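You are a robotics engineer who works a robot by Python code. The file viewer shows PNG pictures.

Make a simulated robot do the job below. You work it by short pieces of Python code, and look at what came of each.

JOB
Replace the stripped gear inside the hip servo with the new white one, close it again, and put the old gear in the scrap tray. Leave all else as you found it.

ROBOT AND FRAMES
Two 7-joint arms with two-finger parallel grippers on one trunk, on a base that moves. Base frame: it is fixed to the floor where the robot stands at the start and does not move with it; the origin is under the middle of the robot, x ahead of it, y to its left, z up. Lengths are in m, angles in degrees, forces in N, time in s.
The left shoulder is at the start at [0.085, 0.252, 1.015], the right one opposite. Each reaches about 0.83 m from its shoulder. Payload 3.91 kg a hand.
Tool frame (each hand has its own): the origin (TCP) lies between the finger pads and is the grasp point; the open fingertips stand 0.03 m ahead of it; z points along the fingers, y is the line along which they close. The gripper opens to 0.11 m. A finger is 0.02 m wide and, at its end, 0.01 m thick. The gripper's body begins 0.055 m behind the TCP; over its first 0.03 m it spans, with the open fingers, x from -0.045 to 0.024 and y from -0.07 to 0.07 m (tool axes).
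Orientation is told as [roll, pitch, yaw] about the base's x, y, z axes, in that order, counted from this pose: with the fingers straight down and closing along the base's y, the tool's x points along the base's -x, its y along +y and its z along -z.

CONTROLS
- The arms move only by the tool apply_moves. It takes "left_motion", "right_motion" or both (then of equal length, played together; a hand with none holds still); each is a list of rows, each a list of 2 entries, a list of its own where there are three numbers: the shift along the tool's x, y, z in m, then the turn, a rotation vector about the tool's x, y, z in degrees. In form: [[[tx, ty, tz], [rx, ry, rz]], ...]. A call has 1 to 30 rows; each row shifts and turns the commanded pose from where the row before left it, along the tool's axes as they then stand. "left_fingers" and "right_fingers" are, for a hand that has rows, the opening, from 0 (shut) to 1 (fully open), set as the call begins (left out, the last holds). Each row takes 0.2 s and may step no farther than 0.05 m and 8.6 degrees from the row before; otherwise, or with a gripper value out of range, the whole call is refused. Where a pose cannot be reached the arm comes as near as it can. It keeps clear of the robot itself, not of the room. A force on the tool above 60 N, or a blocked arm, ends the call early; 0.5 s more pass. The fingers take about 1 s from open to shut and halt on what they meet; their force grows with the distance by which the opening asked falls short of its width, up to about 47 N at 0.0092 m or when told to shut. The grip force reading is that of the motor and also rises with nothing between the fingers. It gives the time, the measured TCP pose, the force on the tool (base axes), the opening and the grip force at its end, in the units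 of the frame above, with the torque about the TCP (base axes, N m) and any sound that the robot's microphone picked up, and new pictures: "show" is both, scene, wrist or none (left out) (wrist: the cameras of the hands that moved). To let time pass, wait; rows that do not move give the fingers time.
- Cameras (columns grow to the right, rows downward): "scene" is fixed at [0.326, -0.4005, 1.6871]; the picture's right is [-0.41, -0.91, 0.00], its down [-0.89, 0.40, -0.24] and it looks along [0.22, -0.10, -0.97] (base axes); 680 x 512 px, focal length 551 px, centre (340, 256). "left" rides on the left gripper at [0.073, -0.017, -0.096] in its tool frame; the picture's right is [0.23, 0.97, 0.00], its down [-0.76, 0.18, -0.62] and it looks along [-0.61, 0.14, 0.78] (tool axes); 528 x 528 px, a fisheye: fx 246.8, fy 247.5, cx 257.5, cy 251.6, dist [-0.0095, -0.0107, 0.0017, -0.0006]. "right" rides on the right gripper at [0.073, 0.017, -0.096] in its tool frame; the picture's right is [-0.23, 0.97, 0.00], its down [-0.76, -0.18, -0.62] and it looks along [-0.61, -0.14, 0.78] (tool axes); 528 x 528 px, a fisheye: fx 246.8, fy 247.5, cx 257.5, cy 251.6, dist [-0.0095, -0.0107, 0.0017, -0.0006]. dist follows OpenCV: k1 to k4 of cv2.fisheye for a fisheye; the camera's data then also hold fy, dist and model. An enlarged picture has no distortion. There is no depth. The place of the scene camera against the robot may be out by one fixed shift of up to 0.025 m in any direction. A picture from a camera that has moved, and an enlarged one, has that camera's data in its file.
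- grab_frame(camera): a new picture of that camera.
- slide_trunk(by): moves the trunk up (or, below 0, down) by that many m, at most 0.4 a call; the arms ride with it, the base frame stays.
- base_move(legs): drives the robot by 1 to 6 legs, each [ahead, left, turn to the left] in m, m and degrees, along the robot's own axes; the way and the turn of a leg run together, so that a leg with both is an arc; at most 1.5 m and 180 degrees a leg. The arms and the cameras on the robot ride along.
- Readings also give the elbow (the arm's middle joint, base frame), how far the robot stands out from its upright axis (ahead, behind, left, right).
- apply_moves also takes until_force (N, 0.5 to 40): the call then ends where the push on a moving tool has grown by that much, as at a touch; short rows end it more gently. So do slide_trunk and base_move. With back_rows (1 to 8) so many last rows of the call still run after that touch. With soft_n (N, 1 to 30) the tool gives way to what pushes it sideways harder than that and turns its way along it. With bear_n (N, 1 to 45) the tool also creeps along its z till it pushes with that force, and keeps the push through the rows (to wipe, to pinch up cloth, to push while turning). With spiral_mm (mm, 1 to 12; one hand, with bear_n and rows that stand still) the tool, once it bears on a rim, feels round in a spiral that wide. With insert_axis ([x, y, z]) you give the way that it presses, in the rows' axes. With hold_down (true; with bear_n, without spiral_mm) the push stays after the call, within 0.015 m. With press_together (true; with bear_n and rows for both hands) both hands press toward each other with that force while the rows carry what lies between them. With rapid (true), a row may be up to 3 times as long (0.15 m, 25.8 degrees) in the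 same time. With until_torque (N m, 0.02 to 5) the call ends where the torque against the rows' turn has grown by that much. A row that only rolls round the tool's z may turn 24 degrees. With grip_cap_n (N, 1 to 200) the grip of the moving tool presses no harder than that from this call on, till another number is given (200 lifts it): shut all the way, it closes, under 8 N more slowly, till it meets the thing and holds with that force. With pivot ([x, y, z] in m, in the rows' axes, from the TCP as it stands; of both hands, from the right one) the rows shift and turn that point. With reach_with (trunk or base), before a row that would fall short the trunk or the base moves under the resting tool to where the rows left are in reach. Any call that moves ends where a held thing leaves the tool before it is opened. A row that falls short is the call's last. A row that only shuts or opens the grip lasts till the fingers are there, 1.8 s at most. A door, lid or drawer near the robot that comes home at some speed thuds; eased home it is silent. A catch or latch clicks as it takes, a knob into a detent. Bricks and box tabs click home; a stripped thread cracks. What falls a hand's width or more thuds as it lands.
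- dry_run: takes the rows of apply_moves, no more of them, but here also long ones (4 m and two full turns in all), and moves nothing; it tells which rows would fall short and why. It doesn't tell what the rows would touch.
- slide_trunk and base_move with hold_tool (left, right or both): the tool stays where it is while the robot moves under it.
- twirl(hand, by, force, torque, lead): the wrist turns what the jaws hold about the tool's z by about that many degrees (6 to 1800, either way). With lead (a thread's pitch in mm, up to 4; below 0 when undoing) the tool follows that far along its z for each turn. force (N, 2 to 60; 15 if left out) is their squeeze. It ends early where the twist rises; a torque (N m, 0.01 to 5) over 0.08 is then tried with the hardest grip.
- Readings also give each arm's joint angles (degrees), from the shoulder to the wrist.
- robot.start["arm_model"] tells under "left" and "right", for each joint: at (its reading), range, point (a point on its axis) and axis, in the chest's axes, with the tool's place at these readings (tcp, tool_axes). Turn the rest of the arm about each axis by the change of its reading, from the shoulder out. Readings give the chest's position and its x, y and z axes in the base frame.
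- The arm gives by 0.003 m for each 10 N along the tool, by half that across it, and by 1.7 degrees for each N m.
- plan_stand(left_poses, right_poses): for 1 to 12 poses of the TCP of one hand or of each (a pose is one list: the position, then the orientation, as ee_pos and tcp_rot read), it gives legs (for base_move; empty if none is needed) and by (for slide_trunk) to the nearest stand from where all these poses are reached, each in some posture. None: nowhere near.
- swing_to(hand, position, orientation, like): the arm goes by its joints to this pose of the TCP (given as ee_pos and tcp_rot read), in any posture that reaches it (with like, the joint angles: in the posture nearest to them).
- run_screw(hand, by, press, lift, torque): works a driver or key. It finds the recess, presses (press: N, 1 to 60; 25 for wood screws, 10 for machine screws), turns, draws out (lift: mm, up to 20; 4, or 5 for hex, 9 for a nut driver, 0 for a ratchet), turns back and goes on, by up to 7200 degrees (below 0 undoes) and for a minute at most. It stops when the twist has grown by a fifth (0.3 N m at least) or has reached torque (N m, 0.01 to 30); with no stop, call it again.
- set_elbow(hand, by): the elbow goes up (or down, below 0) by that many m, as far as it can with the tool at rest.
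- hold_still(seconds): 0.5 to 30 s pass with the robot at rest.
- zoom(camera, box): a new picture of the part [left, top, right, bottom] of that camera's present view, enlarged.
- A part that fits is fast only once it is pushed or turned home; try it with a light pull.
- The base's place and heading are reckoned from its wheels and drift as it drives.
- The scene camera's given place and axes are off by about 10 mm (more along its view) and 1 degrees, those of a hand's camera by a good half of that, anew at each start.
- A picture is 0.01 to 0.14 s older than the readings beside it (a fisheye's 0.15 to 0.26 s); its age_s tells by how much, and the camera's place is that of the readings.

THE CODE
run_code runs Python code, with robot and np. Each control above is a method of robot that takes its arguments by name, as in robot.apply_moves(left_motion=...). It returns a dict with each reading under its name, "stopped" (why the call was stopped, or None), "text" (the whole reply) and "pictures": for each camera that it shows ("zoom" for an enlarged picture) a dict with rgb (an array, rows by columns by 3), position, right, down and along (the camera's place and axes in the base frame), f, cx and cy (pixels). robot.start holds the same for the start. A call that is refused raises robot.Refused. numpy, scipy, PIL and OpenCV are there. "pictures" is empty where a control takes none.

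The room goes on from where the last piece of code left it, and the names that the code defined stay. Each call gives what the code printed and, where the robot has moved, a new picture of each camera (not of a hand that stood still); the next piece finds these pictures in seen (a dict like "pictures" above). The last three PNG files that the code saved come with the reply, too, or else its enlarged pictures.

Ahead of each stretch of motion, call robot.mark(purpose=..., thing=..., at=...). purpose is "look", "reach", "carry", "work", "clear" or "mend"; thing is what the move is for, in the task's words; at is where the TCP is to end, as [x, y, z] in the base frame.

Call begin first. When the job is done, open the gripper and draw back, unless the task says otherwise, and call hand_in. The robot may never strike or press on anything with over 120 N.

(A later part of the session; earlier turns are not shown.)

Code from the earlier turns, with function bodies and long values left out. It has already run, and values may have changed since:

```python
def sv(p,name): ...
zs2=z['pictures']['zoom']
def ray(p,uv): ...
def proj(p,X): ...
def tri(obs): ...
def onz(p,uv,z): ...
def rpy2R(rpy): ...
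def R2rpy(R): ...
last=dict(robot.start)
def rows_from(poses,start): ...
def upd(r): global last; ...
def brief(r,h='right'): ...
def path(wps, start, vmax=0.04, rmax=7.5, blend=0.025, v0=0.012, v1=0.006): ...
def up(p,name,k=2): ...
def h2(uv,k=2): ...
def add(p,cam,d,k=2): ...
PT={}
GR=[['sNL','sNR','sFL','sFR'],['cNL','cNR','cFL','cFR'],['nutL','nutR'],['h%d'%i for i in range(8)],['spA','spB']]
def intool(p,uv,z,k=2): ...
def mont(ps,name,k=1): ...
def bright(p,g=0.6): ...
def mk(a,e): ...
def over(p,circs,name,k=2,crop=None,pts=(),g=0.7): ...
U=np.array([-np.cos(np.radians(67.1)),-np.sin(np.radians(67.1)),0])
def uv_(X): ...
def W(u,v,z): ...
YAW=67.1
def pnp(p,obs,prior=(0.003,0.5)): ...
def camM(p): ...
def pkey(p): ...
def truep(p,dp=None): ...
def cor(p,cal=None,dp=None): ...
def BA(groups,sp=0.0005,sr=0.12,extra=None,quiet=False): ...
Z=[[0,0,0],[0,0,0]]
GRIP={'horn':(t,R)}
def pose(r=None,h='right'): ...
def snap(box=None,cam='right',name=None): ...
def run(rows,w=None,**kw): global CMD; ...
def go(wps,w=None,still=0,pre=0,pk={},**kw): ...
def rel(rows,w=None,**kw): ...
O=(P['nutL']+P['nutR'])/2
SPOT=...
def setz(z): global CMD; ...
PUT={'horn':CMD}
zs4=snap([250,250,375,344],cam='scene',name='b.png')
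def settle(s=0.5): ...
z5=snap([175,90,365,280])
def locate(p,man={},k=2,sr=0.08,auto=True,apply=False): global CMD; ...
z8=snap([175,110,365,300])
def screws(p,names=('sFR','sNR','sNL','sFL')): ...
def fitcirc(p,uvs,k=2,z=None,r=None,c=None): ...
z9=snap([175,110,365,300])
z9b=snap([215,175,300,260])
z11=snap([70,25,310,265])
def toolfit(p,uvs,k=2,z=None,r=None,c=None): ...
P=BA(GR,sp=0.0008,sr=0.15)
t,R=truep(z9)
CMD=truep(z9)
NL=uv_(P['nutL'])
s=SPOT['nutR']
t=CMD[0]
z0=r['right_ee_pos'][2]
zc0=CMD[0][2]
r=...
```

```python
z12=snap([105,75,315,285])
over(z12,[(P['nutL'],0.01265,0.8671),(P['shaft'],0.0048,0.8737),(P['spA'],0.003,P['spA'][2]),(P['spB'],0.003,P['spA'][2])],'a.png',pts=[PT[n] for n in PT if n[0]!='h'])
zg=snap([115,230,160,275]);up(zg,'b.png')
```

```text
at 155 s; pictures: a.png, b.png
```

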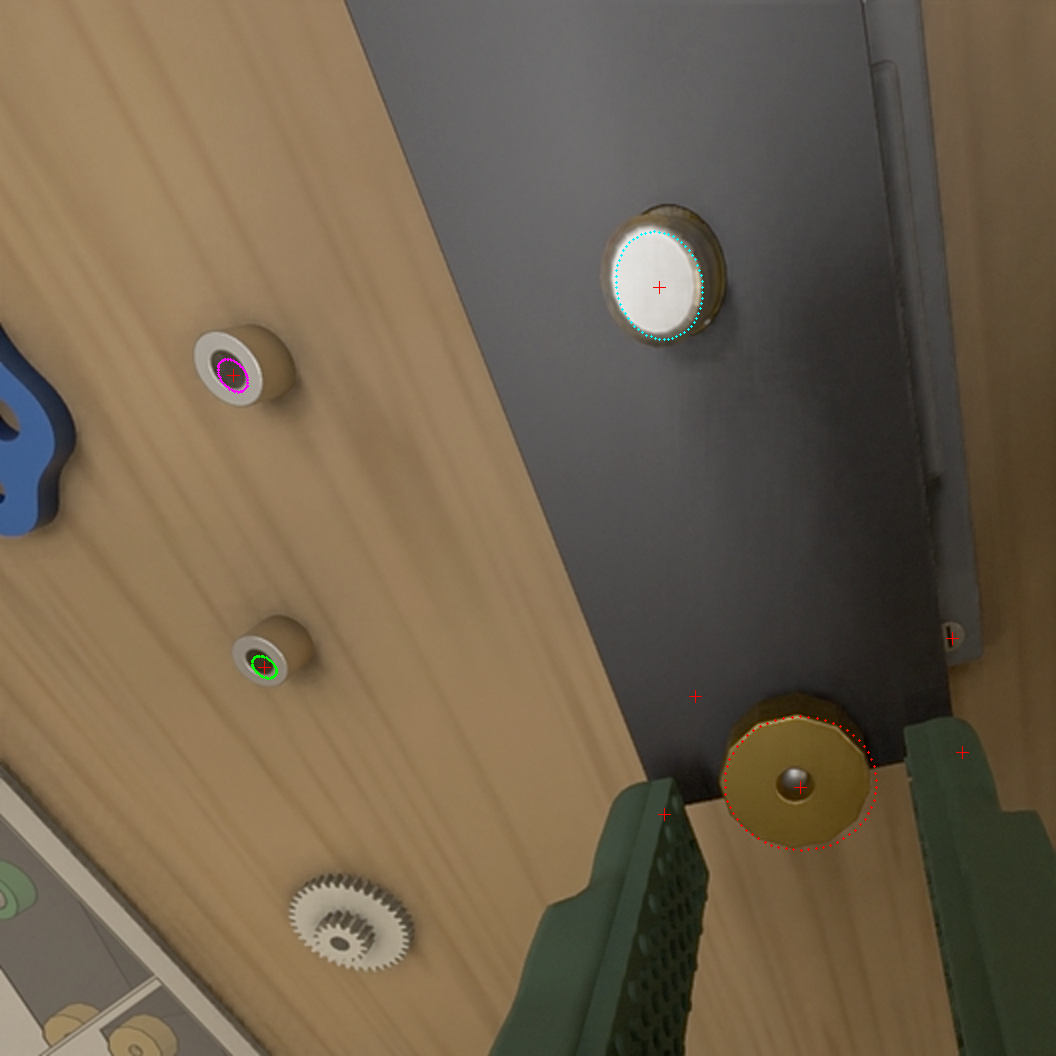

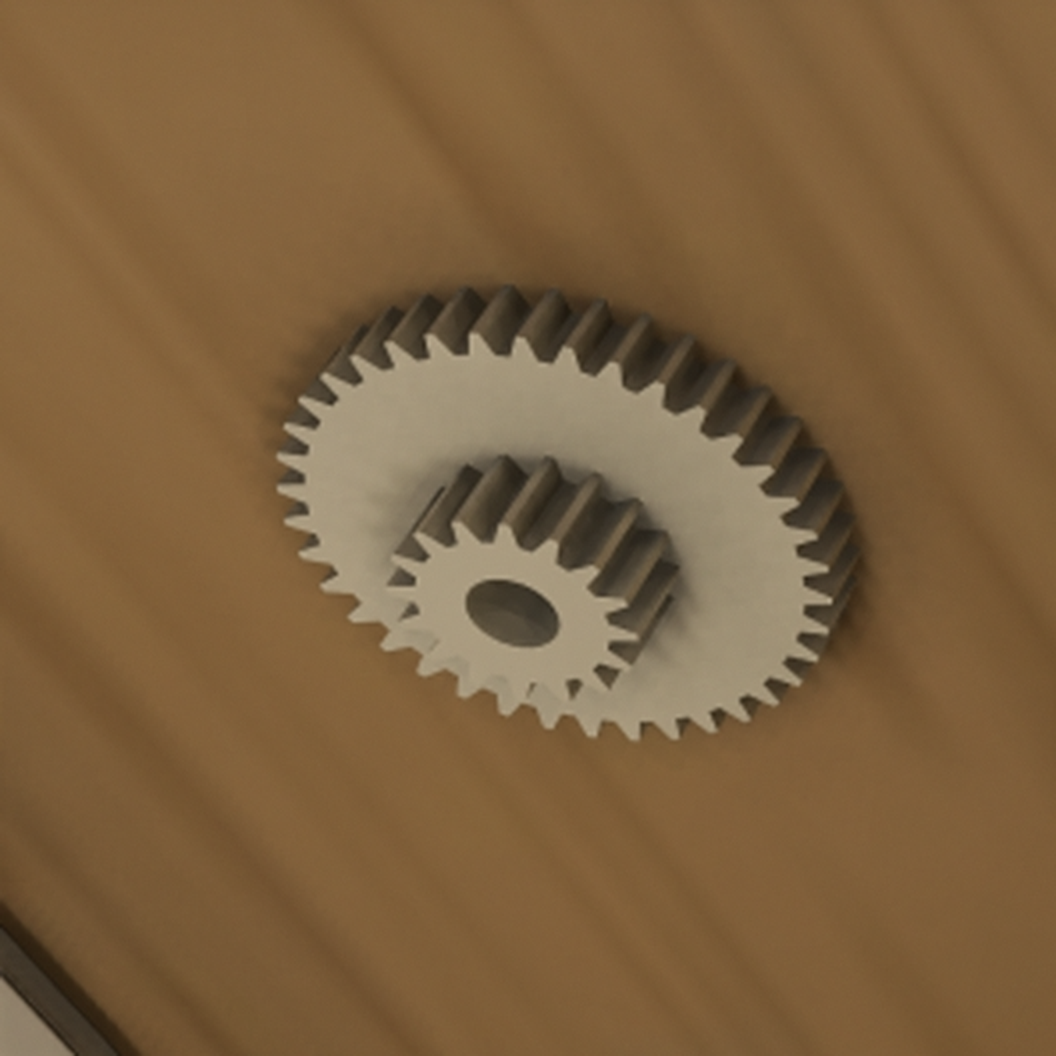

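```python
ob=dict(nutL=(795,785),shaft=(655,283),spA=(229,369),spB=(261,660),sNL=(950,636))
tc=locate(z12,ob,sr=0.2,auto=False,apply=True);zg['tcp']=tc
add(z12,'right',ob);add(zg,'right',dict(newg=(511,612)));add(zs2,'scene',dict(newg=(140,190)),1)
X,e=tri([(cor(zg),h2((511,612))),(cor(zs2),h2((140,190),1))]);print('new gear top',X,uv_(X),e)
r=go([(W(NL[0],NL[1],0.8892),YAW)],w=0.032)
robot.mark(purpose='work',thing='left thumb nut: unscrew it',at=list(W(NL[0],NL[1],0.896)))
r=upd(robot.twirl(hand='right',by=-1800,force=20,torque=0.6,lead=-0.8));brief(r);print(r['right_joint angles'],r['right_elbow'])
CMD=pose(last);settle()
z13=snap([145,90,375,320]);up(z13,'a.png')
z13b=snap([215,175,300,260]);up(z13b,'b.png')
```

```text
locate ['nutL', 'shaft', 'spA', 'spB', 'sNL'] d uvz mm [-0.35 -0.82  0.25] deg [ 0.09 -0.22  0.29] rms px 0.26
new gear top [ 0.7096 -0.3626  0.7722] [-0.1331  0.1791  0.7722] [0.2, 0.2]
t 156.0 pos [0.5133, -0.3636, 0.8882] rot [-0.1, -0.2, 66.9] F [0.6, 0.2, -0.9] T [-0.02, -0.01, 0.0] w 0.0324 gf 0.2 stop None
   right joints allow a turn about the tool's z of: [200.0, -140.0]
   cmd uvz [-0.055   0.0001  0.8892] [ 0.   0.  67.1] read-cmd [-0.97  1.32 -1.    0.15 -0.17 -0.2 ]
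t 226.9 pos [0.5124, -0.3639, 0.8917] rot [0.8, 0.0, -174.1] F [0.4, 0.1, 0.3] T [-0.03, 0.0, -0.02] w 0.0366 gf 0.0 stop None
   fingers rolled: -1020.0 | strokes: 7
[102.4, 57.2, -48.6, 102.7, 81.8, -114.5, -146.5] [0.2764, -0.5184, 0.9623]
F [-0.4, 0.0, -0.5] T [0.01, -0.01, -0.02] [0.5124, -0.3639, 0.8917] w 0.0366
at 227 s; pictures: scene, right, a.png, b.png
```

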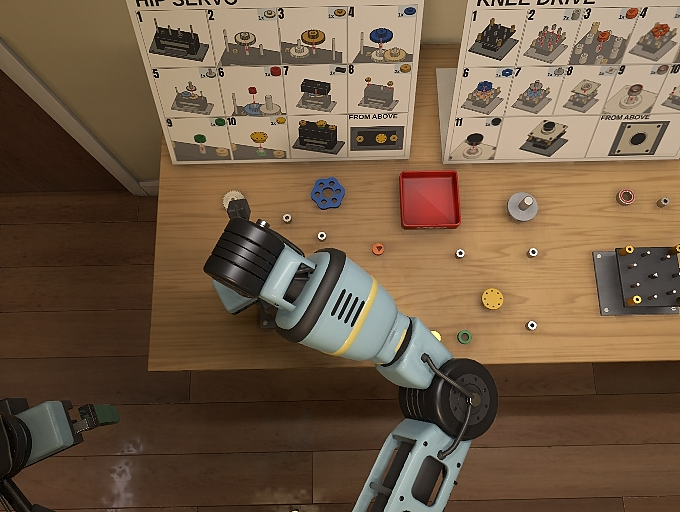

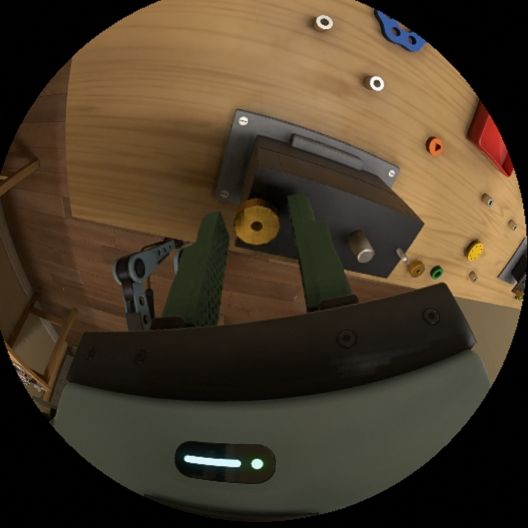

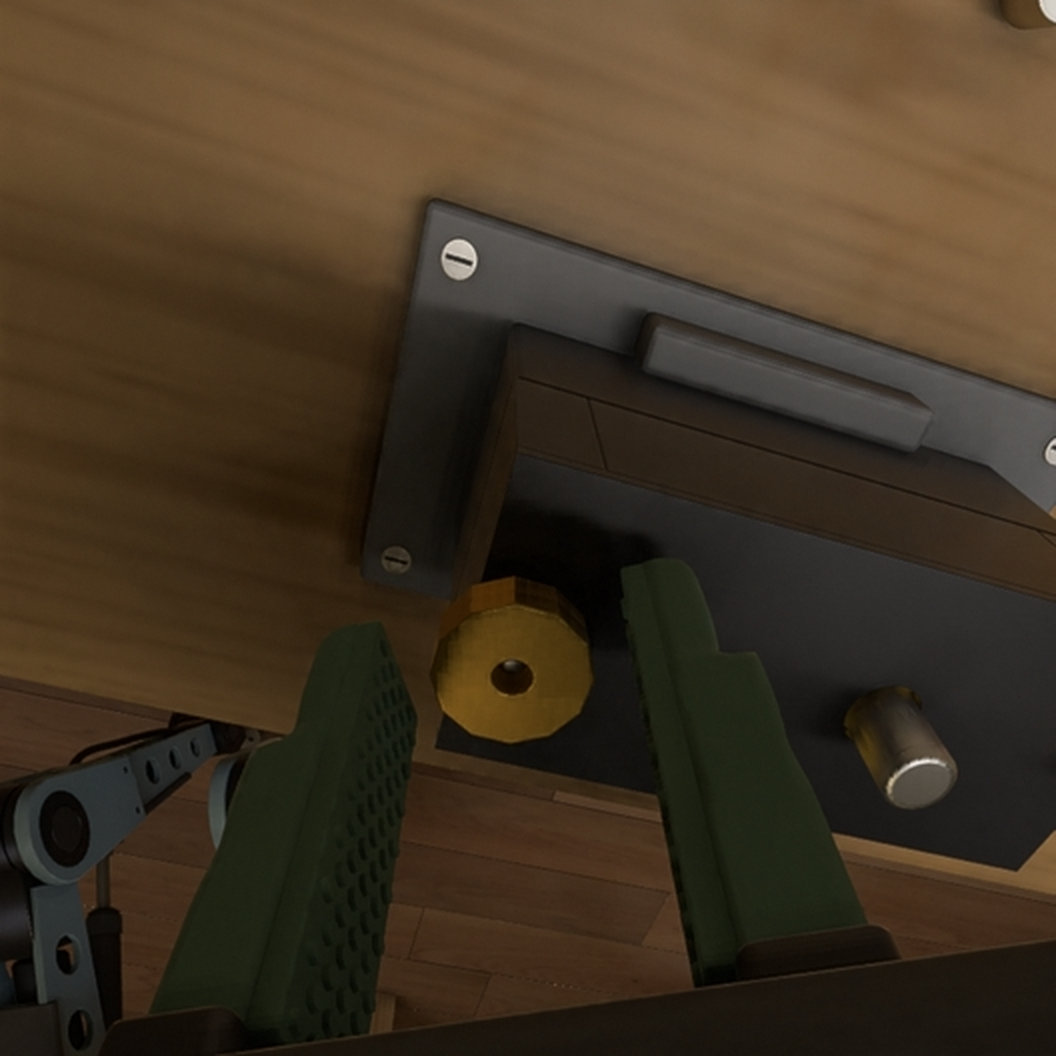

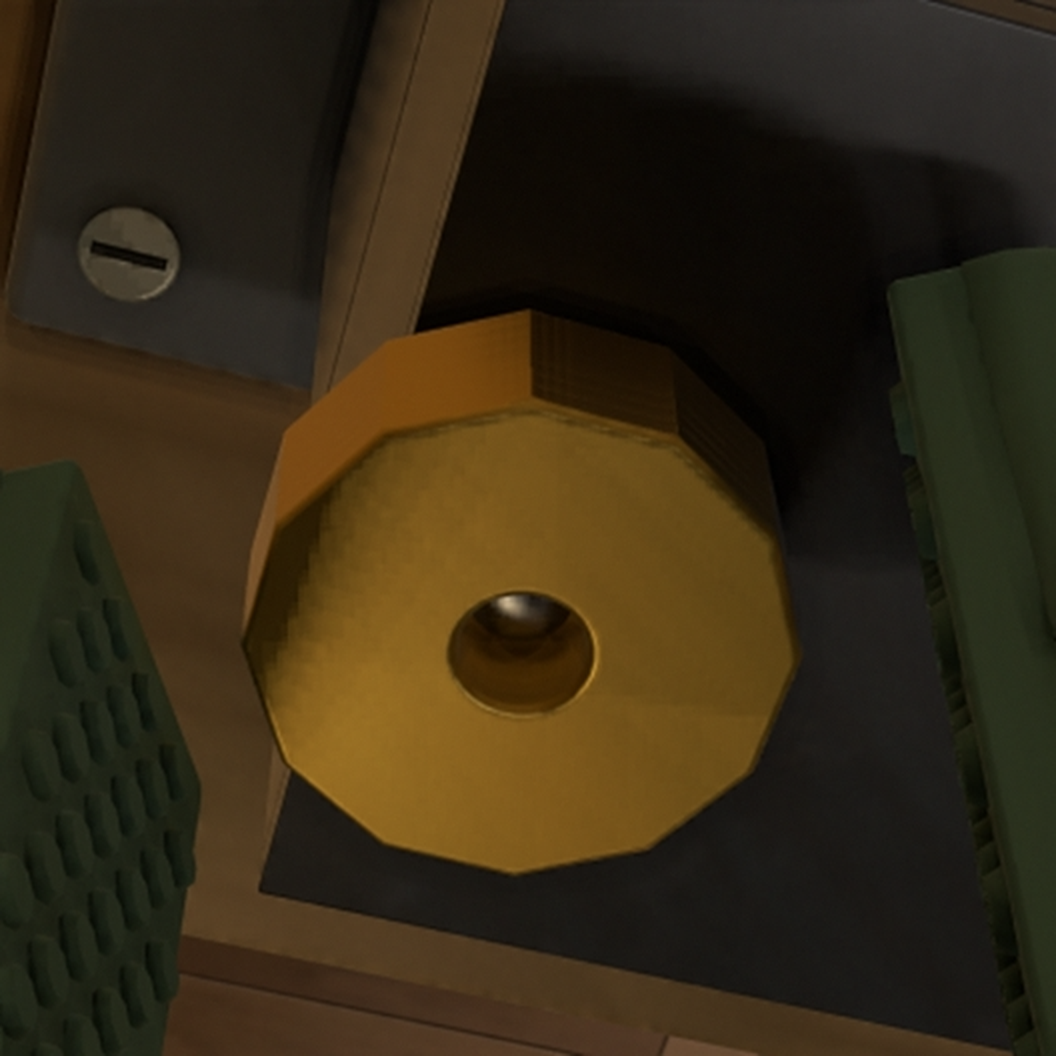

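```python
ob=dict(sFL=(459,259),sNL=(396,560),shaft=(921,782))
tc=locate(z13,ob,sr=0.2,auto=False,apply=True);z13b['tcp']=tc;print(uv_(CMD[0]),R2rpy(CMD[1]))
vs=[(531,396),(678,432),(776,540),(800,655),(753,772),(647,850),(512,876),(382,843),(285,760),(243,645),(275,528),(384,433)]
print(toolfit(z13b,vs,r=0.0127),fitcirc(z13b,vs,r=0.0127))
r=upd(robot.twirl(hand='right',by=-1080,force=20,torque=0.6,lead=-0.8));brief(r);print(r['right_joint angles'],r['right_elbow'])
CMD=pose(last);settle()
z14=snap([145,90,375,320]);up(z14,'a.png')
z14b=snap([215,175,300,260]);up(z14b,'b.png')
```

```text
locate ['sFL', 'sNL', 'shaft'] d uvz mm [-0.27  1.91  0.45] deg [ 0.   -0.11 -0.01] rms px 0.36
[-0.0555 -0.0001  0.8922] [   0.8111    0.1123 -174.1143]
(array([-0.68, -0.18, 22.85, 12.7 ]), 0.128) (array([-0.055 , -0.0007]), np.float64(0.8691155513686466), 0.0127, 0.109)
t 267.9 pos [0.5147, -0.3643, 0.8988] rot [0.6, 0.3, -173.8] F [-0.5, -0.3, 0.2] T [0.01, -0.01, 0.0] w 0.0231 gf 16.3 stop it has come off its thread and is still held
   fingers rolled: -540.0 | strokes: 4 | stopped: it has come off its thread and is still held
[110.7, 59.8, -58.5, 102.4, 86.2, -110.2, -146.3] [0.2712, -0.5255, 0.9857]
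F [0.0, -0.5, 0.4] T [0.03, 0.03, 0.02] [0.5147, -0.3642, 0.8987] w 0.0231
at 268 s; pictures: scene, right, a.png, b.png
```

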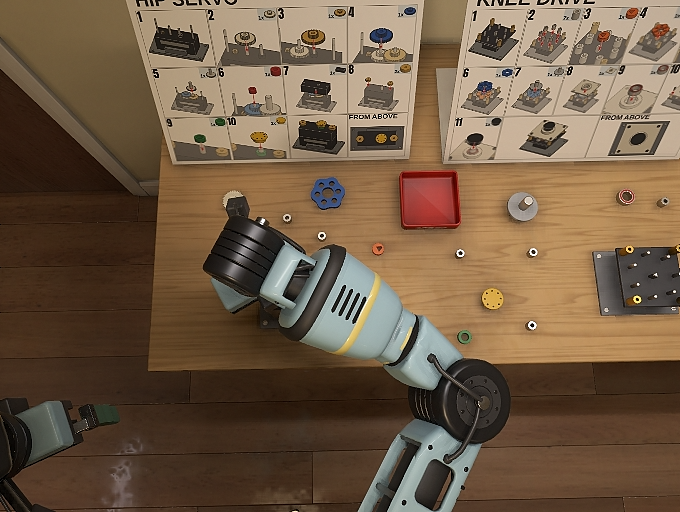

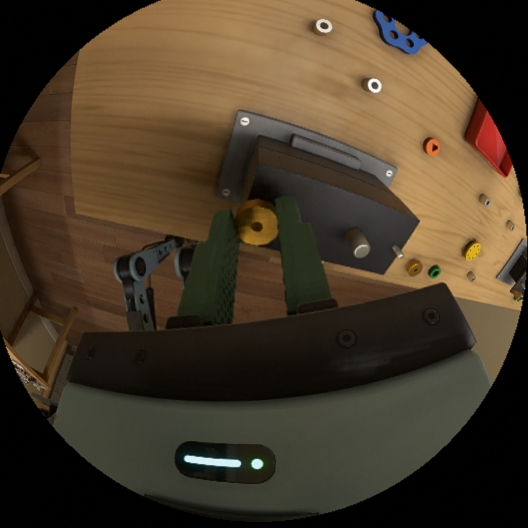

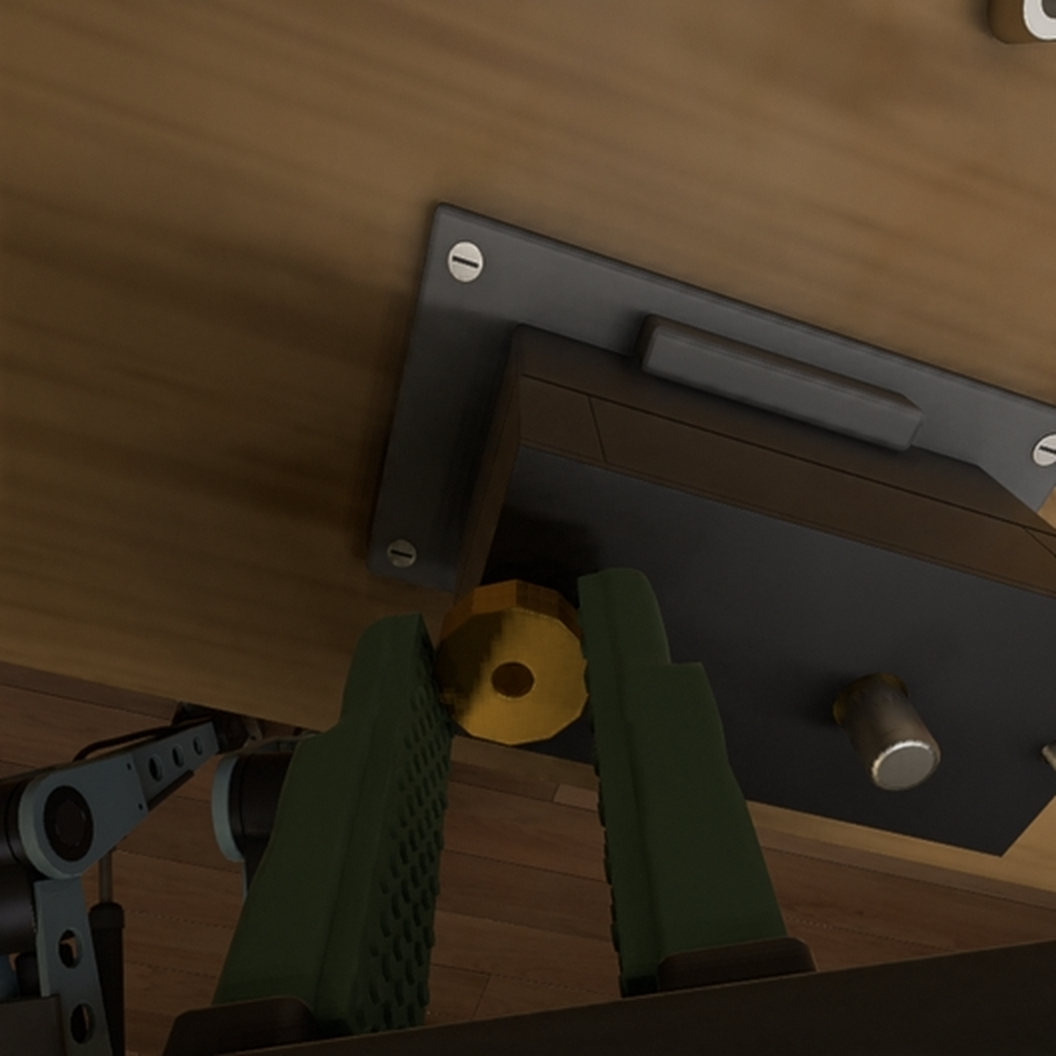

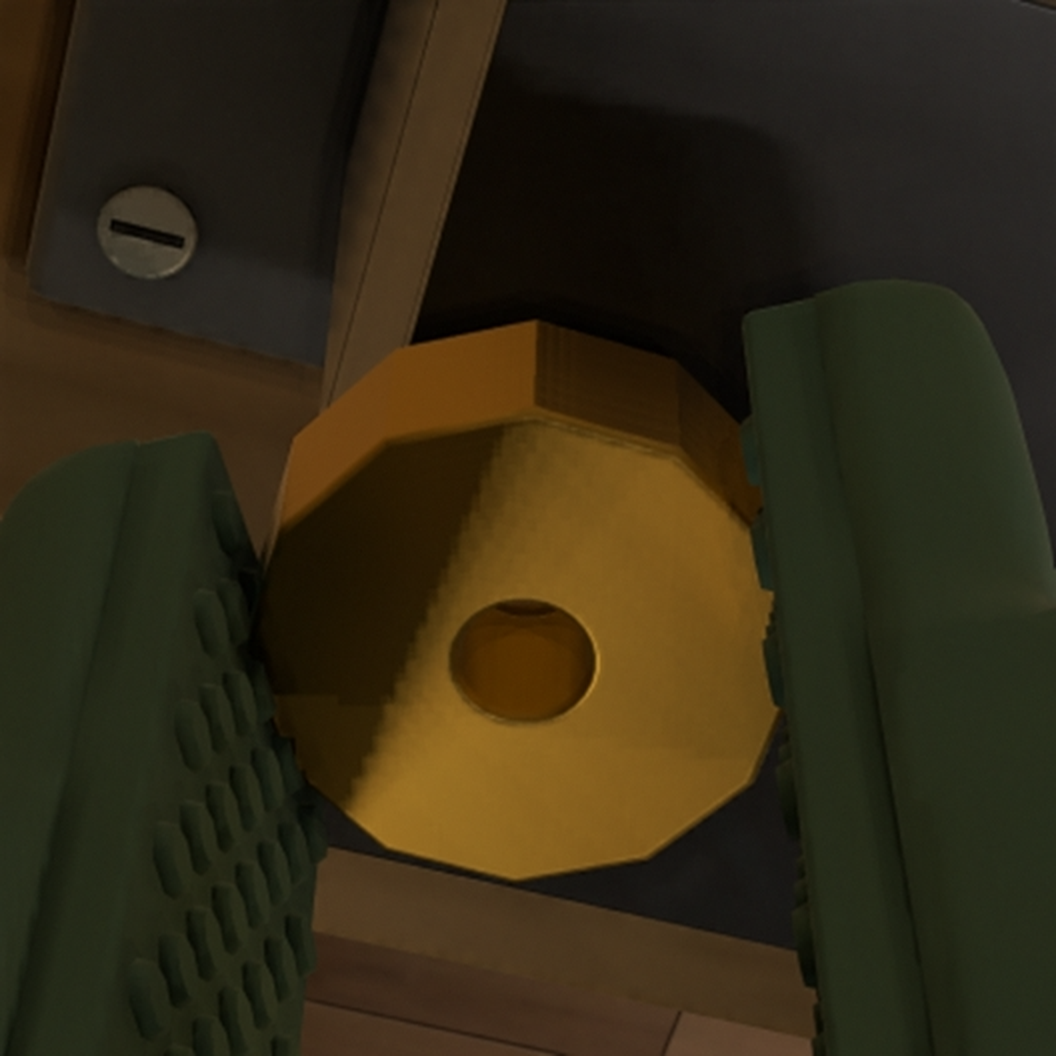

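```python
tc=locate(z14,dict(sFL=(465,261),sNL=(401,553),shaft=(905,764)),sr=0.2,auto=False,apply=True);z14b['tcp']=tc;print(uv_(CMD[0]),R2rpy(CMD[1]))
print(toolfit(z14b,[(535,408),(678,447),(753,780),(649,858),(514,880),(384,848),(282,528),(386,440)],r=0.0127))
s=SPOT['nutL']
robot.mark(purpose='carry',thing='left thumb nut to the table',at=list(W(*s,0.7935)))
t=CMD[0]
r=go([(t+[0,0,0.03],186),(W(0.12,-0.055,0.92),85),(W(*s,0.87),YAW),(W(*s,0.7935),YAW)],pk=dict(blend=0.014,vmax=0.045,rmax=8.4,v0=0.003,v1=0.002),still=2)
print(r['right_joint angles'])
zn=snap([205,170,310,275],name='a.png');zs5=snap([250,250,375,344],cam='scene',name='b.png')
```

```text
locate ['sFL', 'sNL', 'shaft'] d uvz mm [-0.16  0.52  0.27] deg [ 0.01 -0.08  0.01] rms px 0.29
[-0.0559  0.0008  0.8991] [   0.5978    0.3809 -173.7915]
(array([-1.27, -0.22, 23.09, 12.7 ]), 0.042)
t 273.0 pos [0.3705, -0.5278, 0.797] rot [0.0, 0.2, 67.6] F [-2.0, 0.0, 9.9] T [-0.01, 0.06, -0.01] w 0.0231 gf 17.0 stop None
   right joints allow a turn about the tool's z of: [220.0, -120.0]
   cmd uvz [ 0.15   -0.068   0.7935] [ 0.   0.  67.1] read-cmd [-1.25 -0.54  3.5  -0.18  0.08  0.5 ]
[103.7, 98.0, -76.4, 114.0, 89.6, -82.2, -51.2]
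at 273 s; pictures: scene, right, a.png, b.png
```

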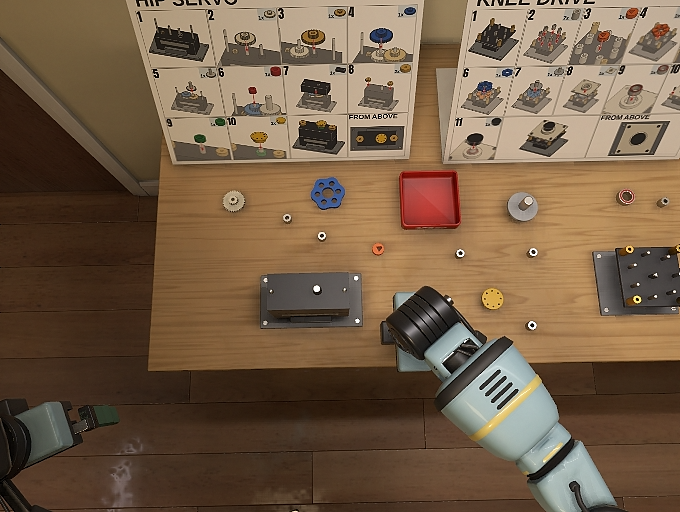

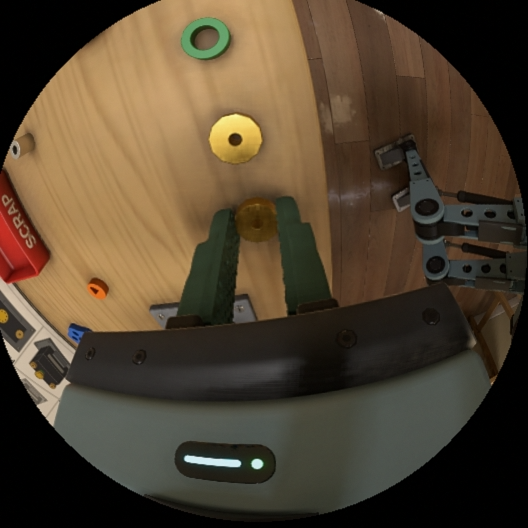

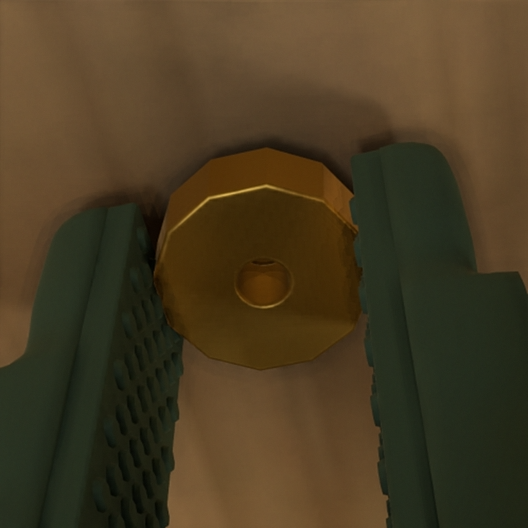

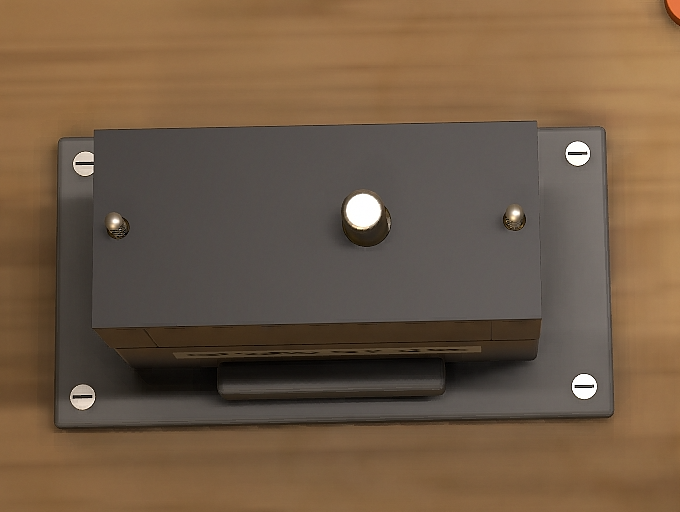

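```python
print(toolfit(zn,[(267,186),(325,203),(316,360),(260,370),(205,355),(168,233),(209,198)],k=1,r=0.0127))
robot.mark(purpose='clear',thing='left thumb nut',at=list(W(*SPOT['nutL'],0.83)))
r=rel([(0,0,-0.0025)]);PUT['nutL']=CMD
r=rel([Z],w=0.036)
robot.mark(purpose='reach',thing='cover of the hip servo',at=list(W(0,0,0.864)))
r=go([(W(*SPOT['nutL'],0.845),YAW)],pk=dict(v1=0.03)) if False else None
r=go([(W(*SPOT['nutL'],0.885),YAW),(W(0.09,-0.03,0.925),YAW),(W(0,0,0.925),YAW),(W(0,0,0.912),YAW)],pk=dict(blend=0.03,vmax=0.045,v1=0.005),still=3,w=0.06)
z15=snap([165,70,375,280]);tc=locate(z15)
over(z15,[(P['shaft'],0.0048,0.8737)],'a.png',pts=[PT[n] for n in PT if n[0]!='h'])
```

```text
(array([-2.73, -0.47, 27.56, 12.7 ]), 0.077)
t 273.4 pos [0.3706, -0.5278, 0.797] rot [0.0, 0.2, 67.6] F [-0.4, -0.1, 5.4] T [-0.03, 0.05, 0.04] w 0.0231 gf 16.9 stop None
   right joints allow a turn about the tool's z of: [220.0, -120.0]
   cmd uvz [ 0.15  -0.068  0.796] [ 0.   0.  67.1] read-cmd [-1.15 -0.54  1.   -0.18  0.08  0.5 ]
t 274.4 pos [0.3706, -0.5278, 0.7969] rot [0.1, 0.2, 67.7] F [0.0, 0.0, -0.3] T [0.0, -0.03, 0.0] w 0.036 gf 0.0 stop None
   right joints allow a turn about the tool's z of: [220.0, -120.0]
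   cmd uvz [ 0.15  -0.068  0.796] [ 0.   0.  67.1] read-cmd [-1.15 -0.54  0.9  -0.15  0.17  0.6 ]
t 277.1 pos [0.4925, -0.416, 0.9122] rot [0.2, 0.0, 67.1] F [-0.7, 0.2, 0.9] T [-0.01, -0.01, 0.0] w 0.0601 gf 0.0 stop None
   right joints allow a turn about the tool's z of: [200.0, -130.0]
   cmd uvz [0.    0.    0.912] [ 0.   0.  67.1] read-cmd [-0.26 -0.46  0.2   0.08  0.18 -0.  ]
locate ['sFR', 'sNR'] d uvz mm [ 1.09 -0.99  0.02] deg [-0.    0.   -0.02] rms px 0.14
at 277 s; pictures: scene, right, a.png
```

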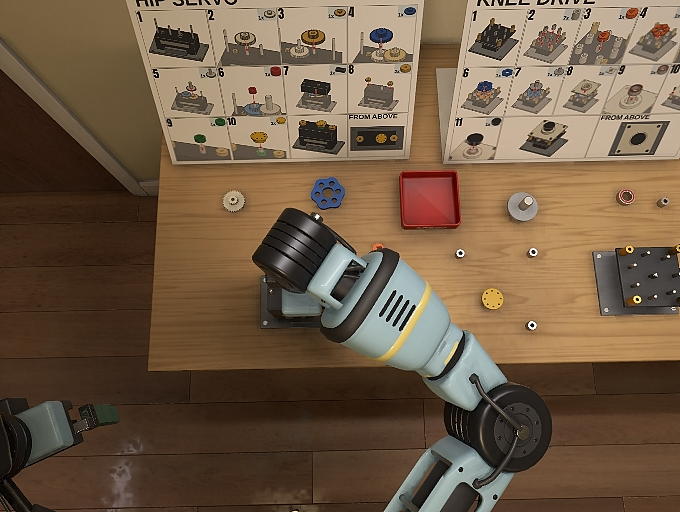

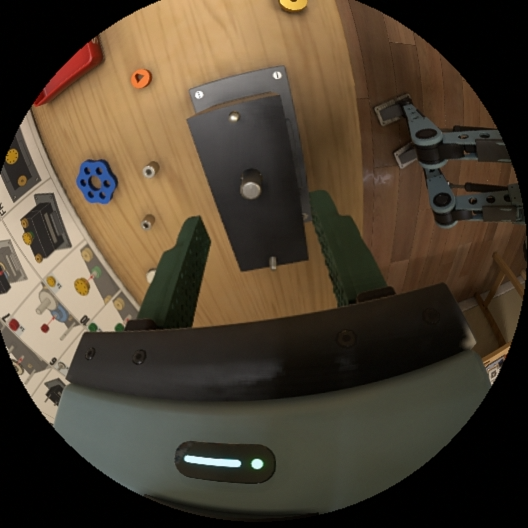

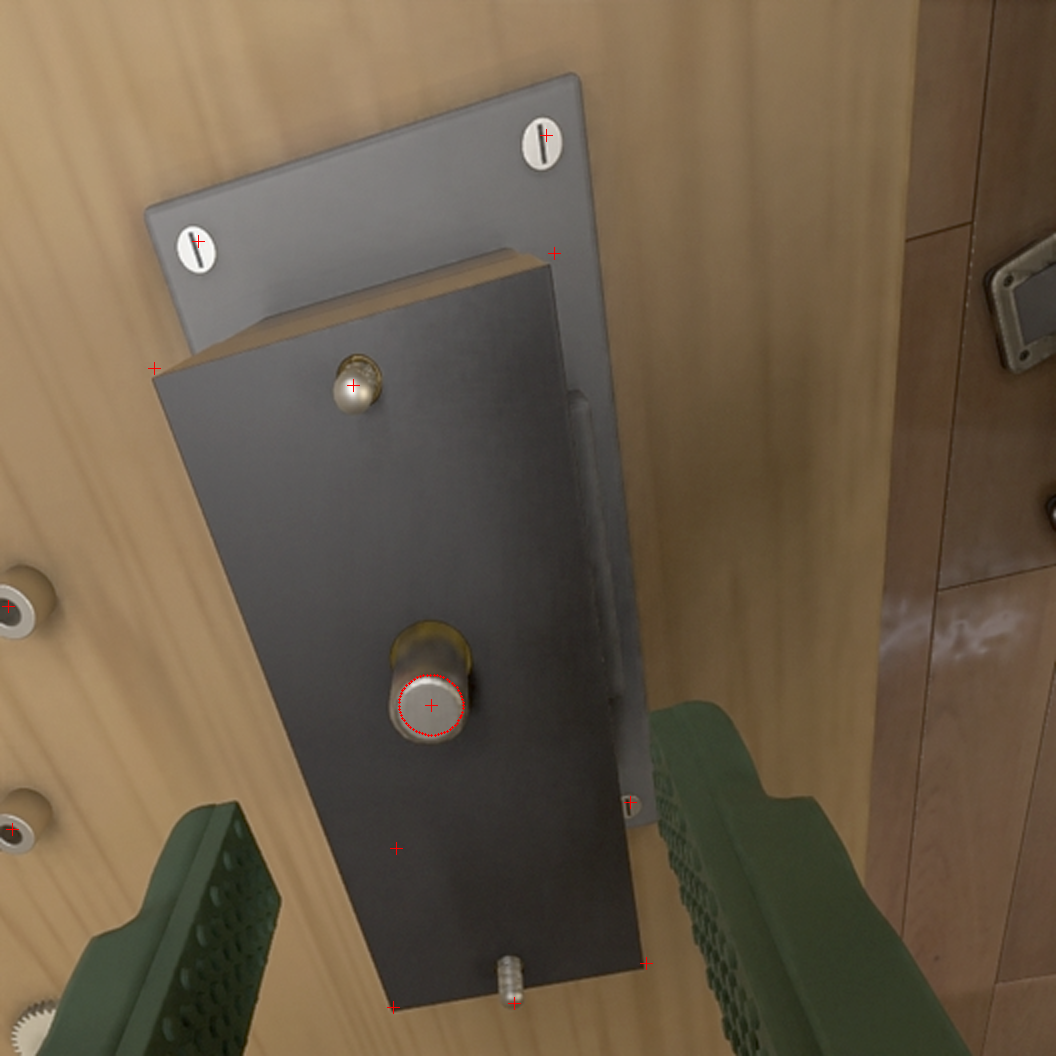

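```python
ob=dict(shaft=(430,712),cFR=(151,380),cNR=(552,265),cFL=(393,1011),cNL=(644,969),sNL=(629,805),spB=(10,835),spA=(6,611))
tc=locate(z15,ob,sr=0.2,apply=True)
cc=np.mean([uv_(PT[n]) for n in('cFR','cNR','cFL','cNL')],0);print(cc)
r=go([(W(cc[0],cc[1],0.9),YAW),(W(cc[0],cc[1],0.864),YAW)],w=0.07,pk=dict(v0=0.003))
r=rel([Z,Z,Z],w=0,grip_cap_n=25)
z16=snap([165,70,375,280]);GRIP['cover']=locate(z16);up(z16,'a.png')
```

```text
locate ['shaft', 'cFR', 'cNR', 'cFL', 'cNL', 'sNL', 'spB', 'spA', 'sFR', 'sNR'] d uvz mm [ 1.14 -0.31 -0.28] deg [ 0.11  0.19 -0.06] rms px 0.43
[ 0.0002 -0.0001  0.854 ]
t 278.2 pos [0.4916, -0.4163, 0.8639] rot [-0.3, 0.2, 67.5] F [0.2, 0.0, 0.1] T [0.0, -0.02, -0.01] w 0.07 gf 0.1 stop None
   right joints allow a turn about the tool's z of: [200.0, -130.0]
   cmd uvz [ 0.0002 -0.0001  0.864 ] [ 0.   0.  67.1] read-cmd [-0.95 -0.61 -0.1  -0.3  -0.2   0.4 ]
t 279.8 pos [0.4915, -0.4162, 0.8643] rot [-0.3, 0.1, 67.5] F [-0.3, 0.4, 0.5] T [-0.02, -0.01, -0.04] w 0.0558 gf 22.1 stop None
   right joints allow a turn about the tool's z of: [200.0, -130.0]
   cmd uvz [ 0.0002 -0.0001  0.864 ] [ 0.   0.  67.1] read-cmd [-1.05 -0.51  0.3  -0.21 -0.24  0.4 ]
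locate ['sFR', 'sNR'] d uvz mm [ 0.49  1.29 -0.03] deg [-0.    0.    0.09] rms px 0.47
at 280 s; pictures: scene, right, a.png
```

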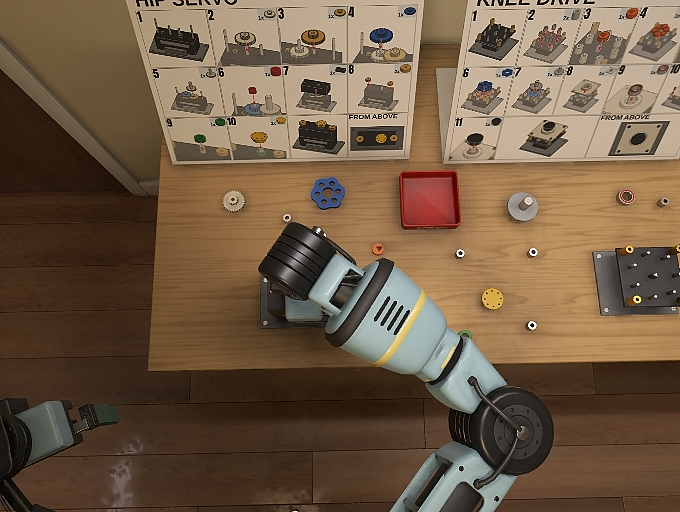

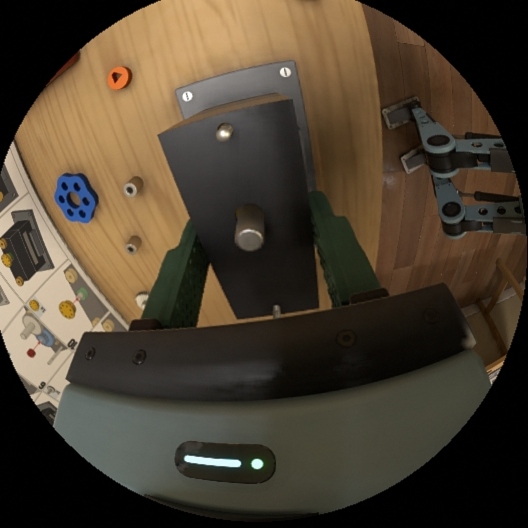

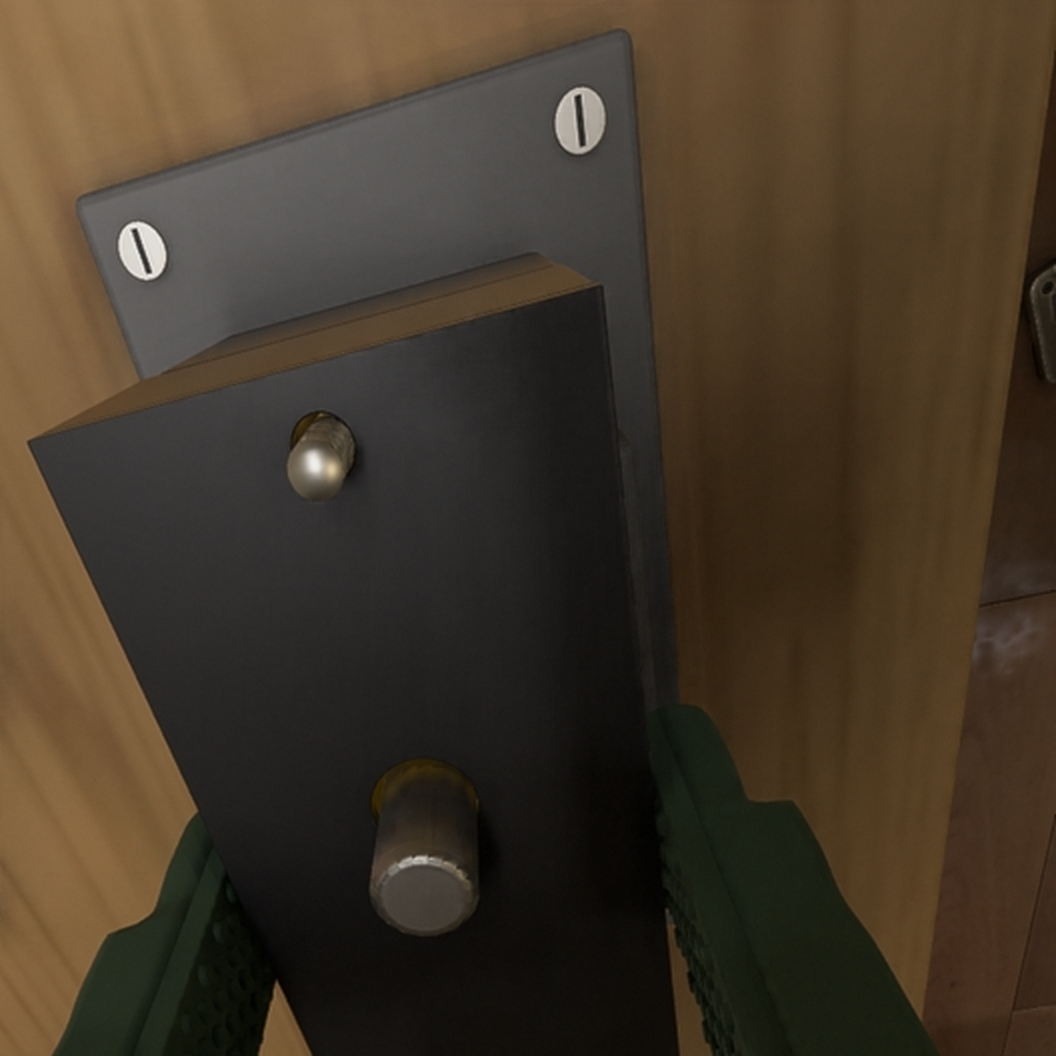

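```python
z16b=snap([140,110,340,330]);print(locate(z16,dict(shaft=(424,895)),sr=0.2))
robot.mark(purpose='carry',thing='cover: lift it off and lay it on the table',at=list(W(*SPOT['cover'],0.807)))
r=rel([(0,0,-0.002),(0,0,-0.003)]+[(0,0,-0.005)]*13,until_force=10)
settle()
z17=snap([145,70,375,300]);up(z17,'a.png')
zl3=snap([15,140,85,210],cam='left');up(zl3,'b.png')
```

```text
locate ['shaft', 'sFR', 'sNR'] d uvz mm [0.12 0.39 0.22] deg [-0.29 -0.21  0.29] rms px 0.29
(array([ 0.4929, -0.4159,  0.8642]), array([[-0.3844, -0.9231,  0.0037],
       [-0.9231,  0.3844, -0.005 ],
       [ 0.0032, -0.0053, -1.    ]]))
t 283.2 pos [0.4918, -0.4142, 0.933] rot [-0.3, 0.1, 67.5] F [-0.5, -0.5, -0.6] T [0.02, 0.03, -0.02] w 0.0558 gf 22.0 stop None
   right joints allow a turn about the tool's z of: [200.0, -130.0]
   cmd uvz [ 0.0002 -0.0001  0.934 ] [ 0.   0.  67.1] read-cmd [-0.75  1.49 -1.   -0.21 -0.24  0.4 ]
F [0.4, -0.7, -1.1] T [0.02, 0.0, 0.0] [0.4919, -0.4142, 0.9329] w 0.0558
at 284 s; pictures: scene, right, a.png, b.png
```

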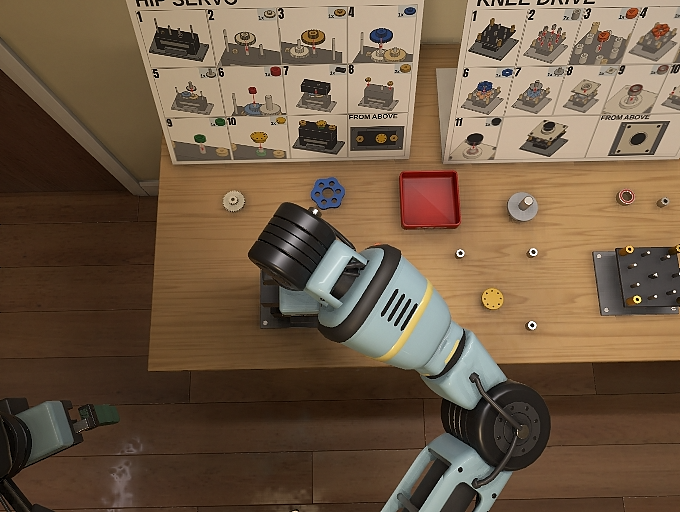

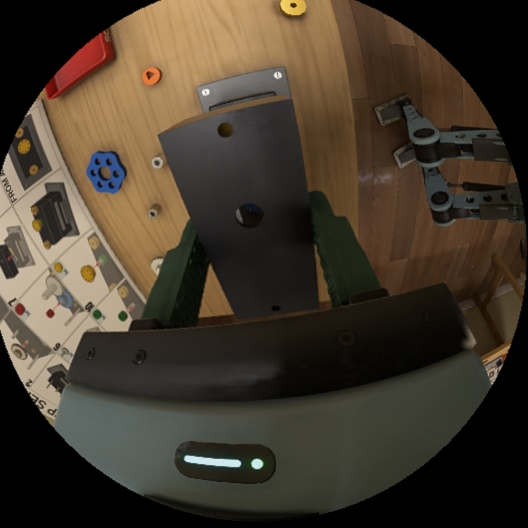

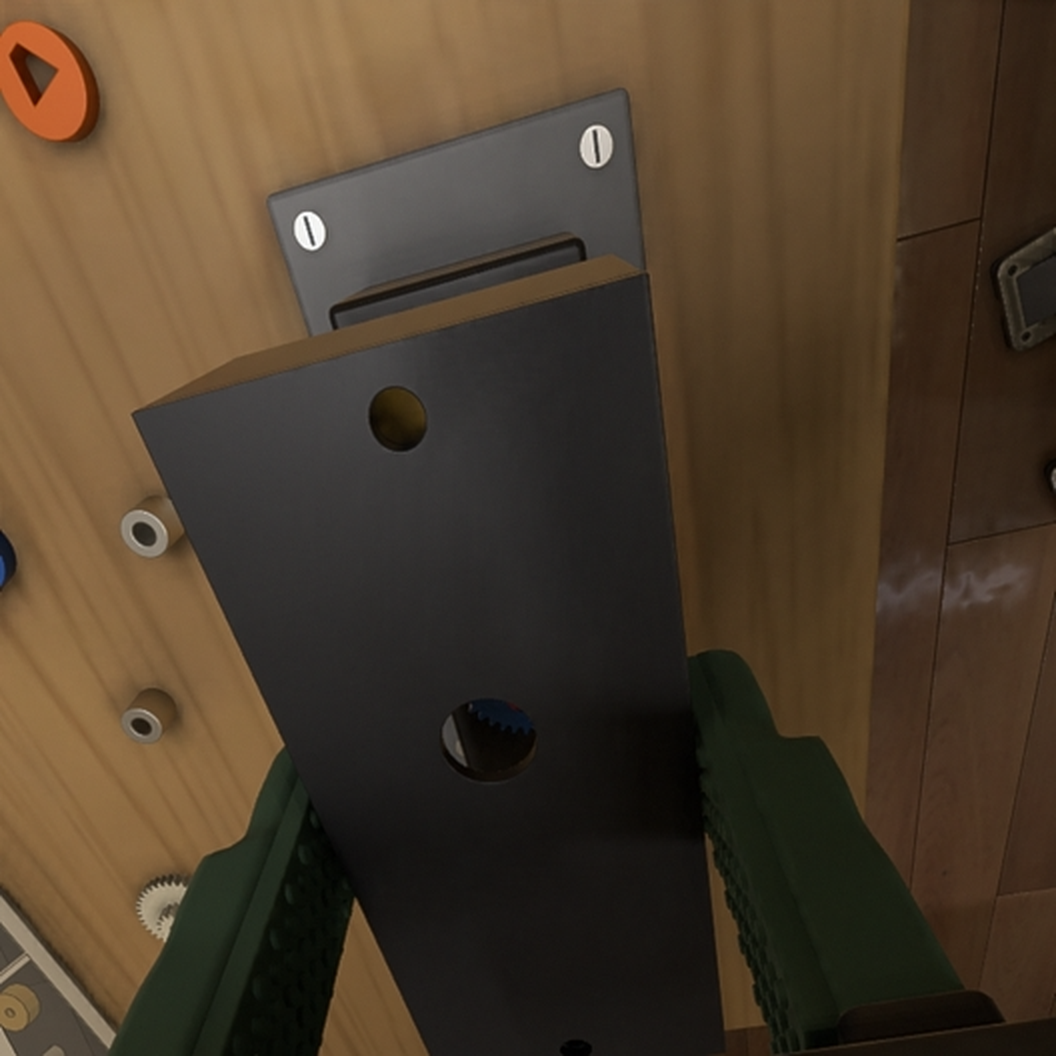

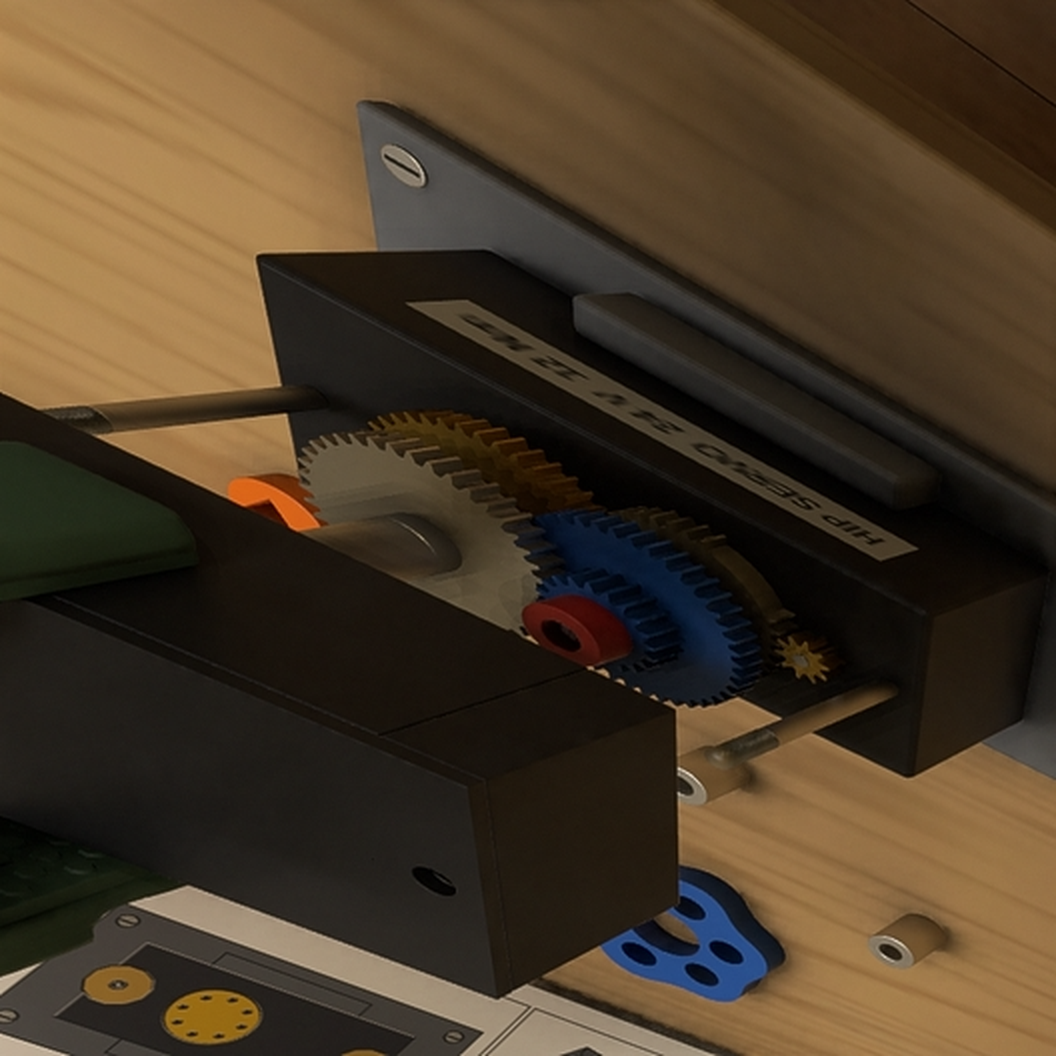

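```python
print(locate(z17,dict(spA=(144,533),spB=(142,724)),sr=0.2))
q=cor(z8)
for uv in((278,461),(613,385)):
    o,d=ray(q,h2(uv));s=(0.0625-(o-O)@U)/(d@U);print('seam',uv_(o+s*d))
SPOT['cover']=(-0.178,0.0);s=SPOT['cover']
r=go([(W(-0.06,0,0.945),YAW),(W(*s,0.93),YAW),(W(*s,0.8085),YAW)],pk=dict(blend=0.035,vmax=0.04,v0=0.008,v1=0.002),still=3)
print(r.get('right_mean force'))
```

```text
locate ['spA', 'spB', 'sFR', 'sNR'] d uvz mm [0.28 0.45 0.75] deg [ 0.01 -0.1   0.41] rms px 0.31
(array([ 0.4929, -0.4161,  0.9347]), array([[-0.3825, -0.924 ,  0.0018],
       [-0.924 ,  0.3825,  0.0002],
       [-0.0009, -0.0015, -1.    ]]))
seam [0.0625 0.0266 0.8134]
seam [ 0.0625 -0.0277  0.8143]
t 286.5 pos [0.5604, -0.2509, 0.8082] rot [-0.3, 0.0, 67.5] F [0.2, 0.2, 0.0] T [-0.06, 0.03, -0.02] w 0.0558 gf 22.0 stop None
   right joints allow a turn about the tool's z of: [190.0, -150.0]
   cmd uvz [-0.178  -0.      0.8085] [ 0.   0.  67.1] read-cmd [-1.62  0.67 -0.3  -0.12 -0.28  0.4 ]
[-0.19, 0.03, 0.39]
at 287 s; pictures: scene, right
```

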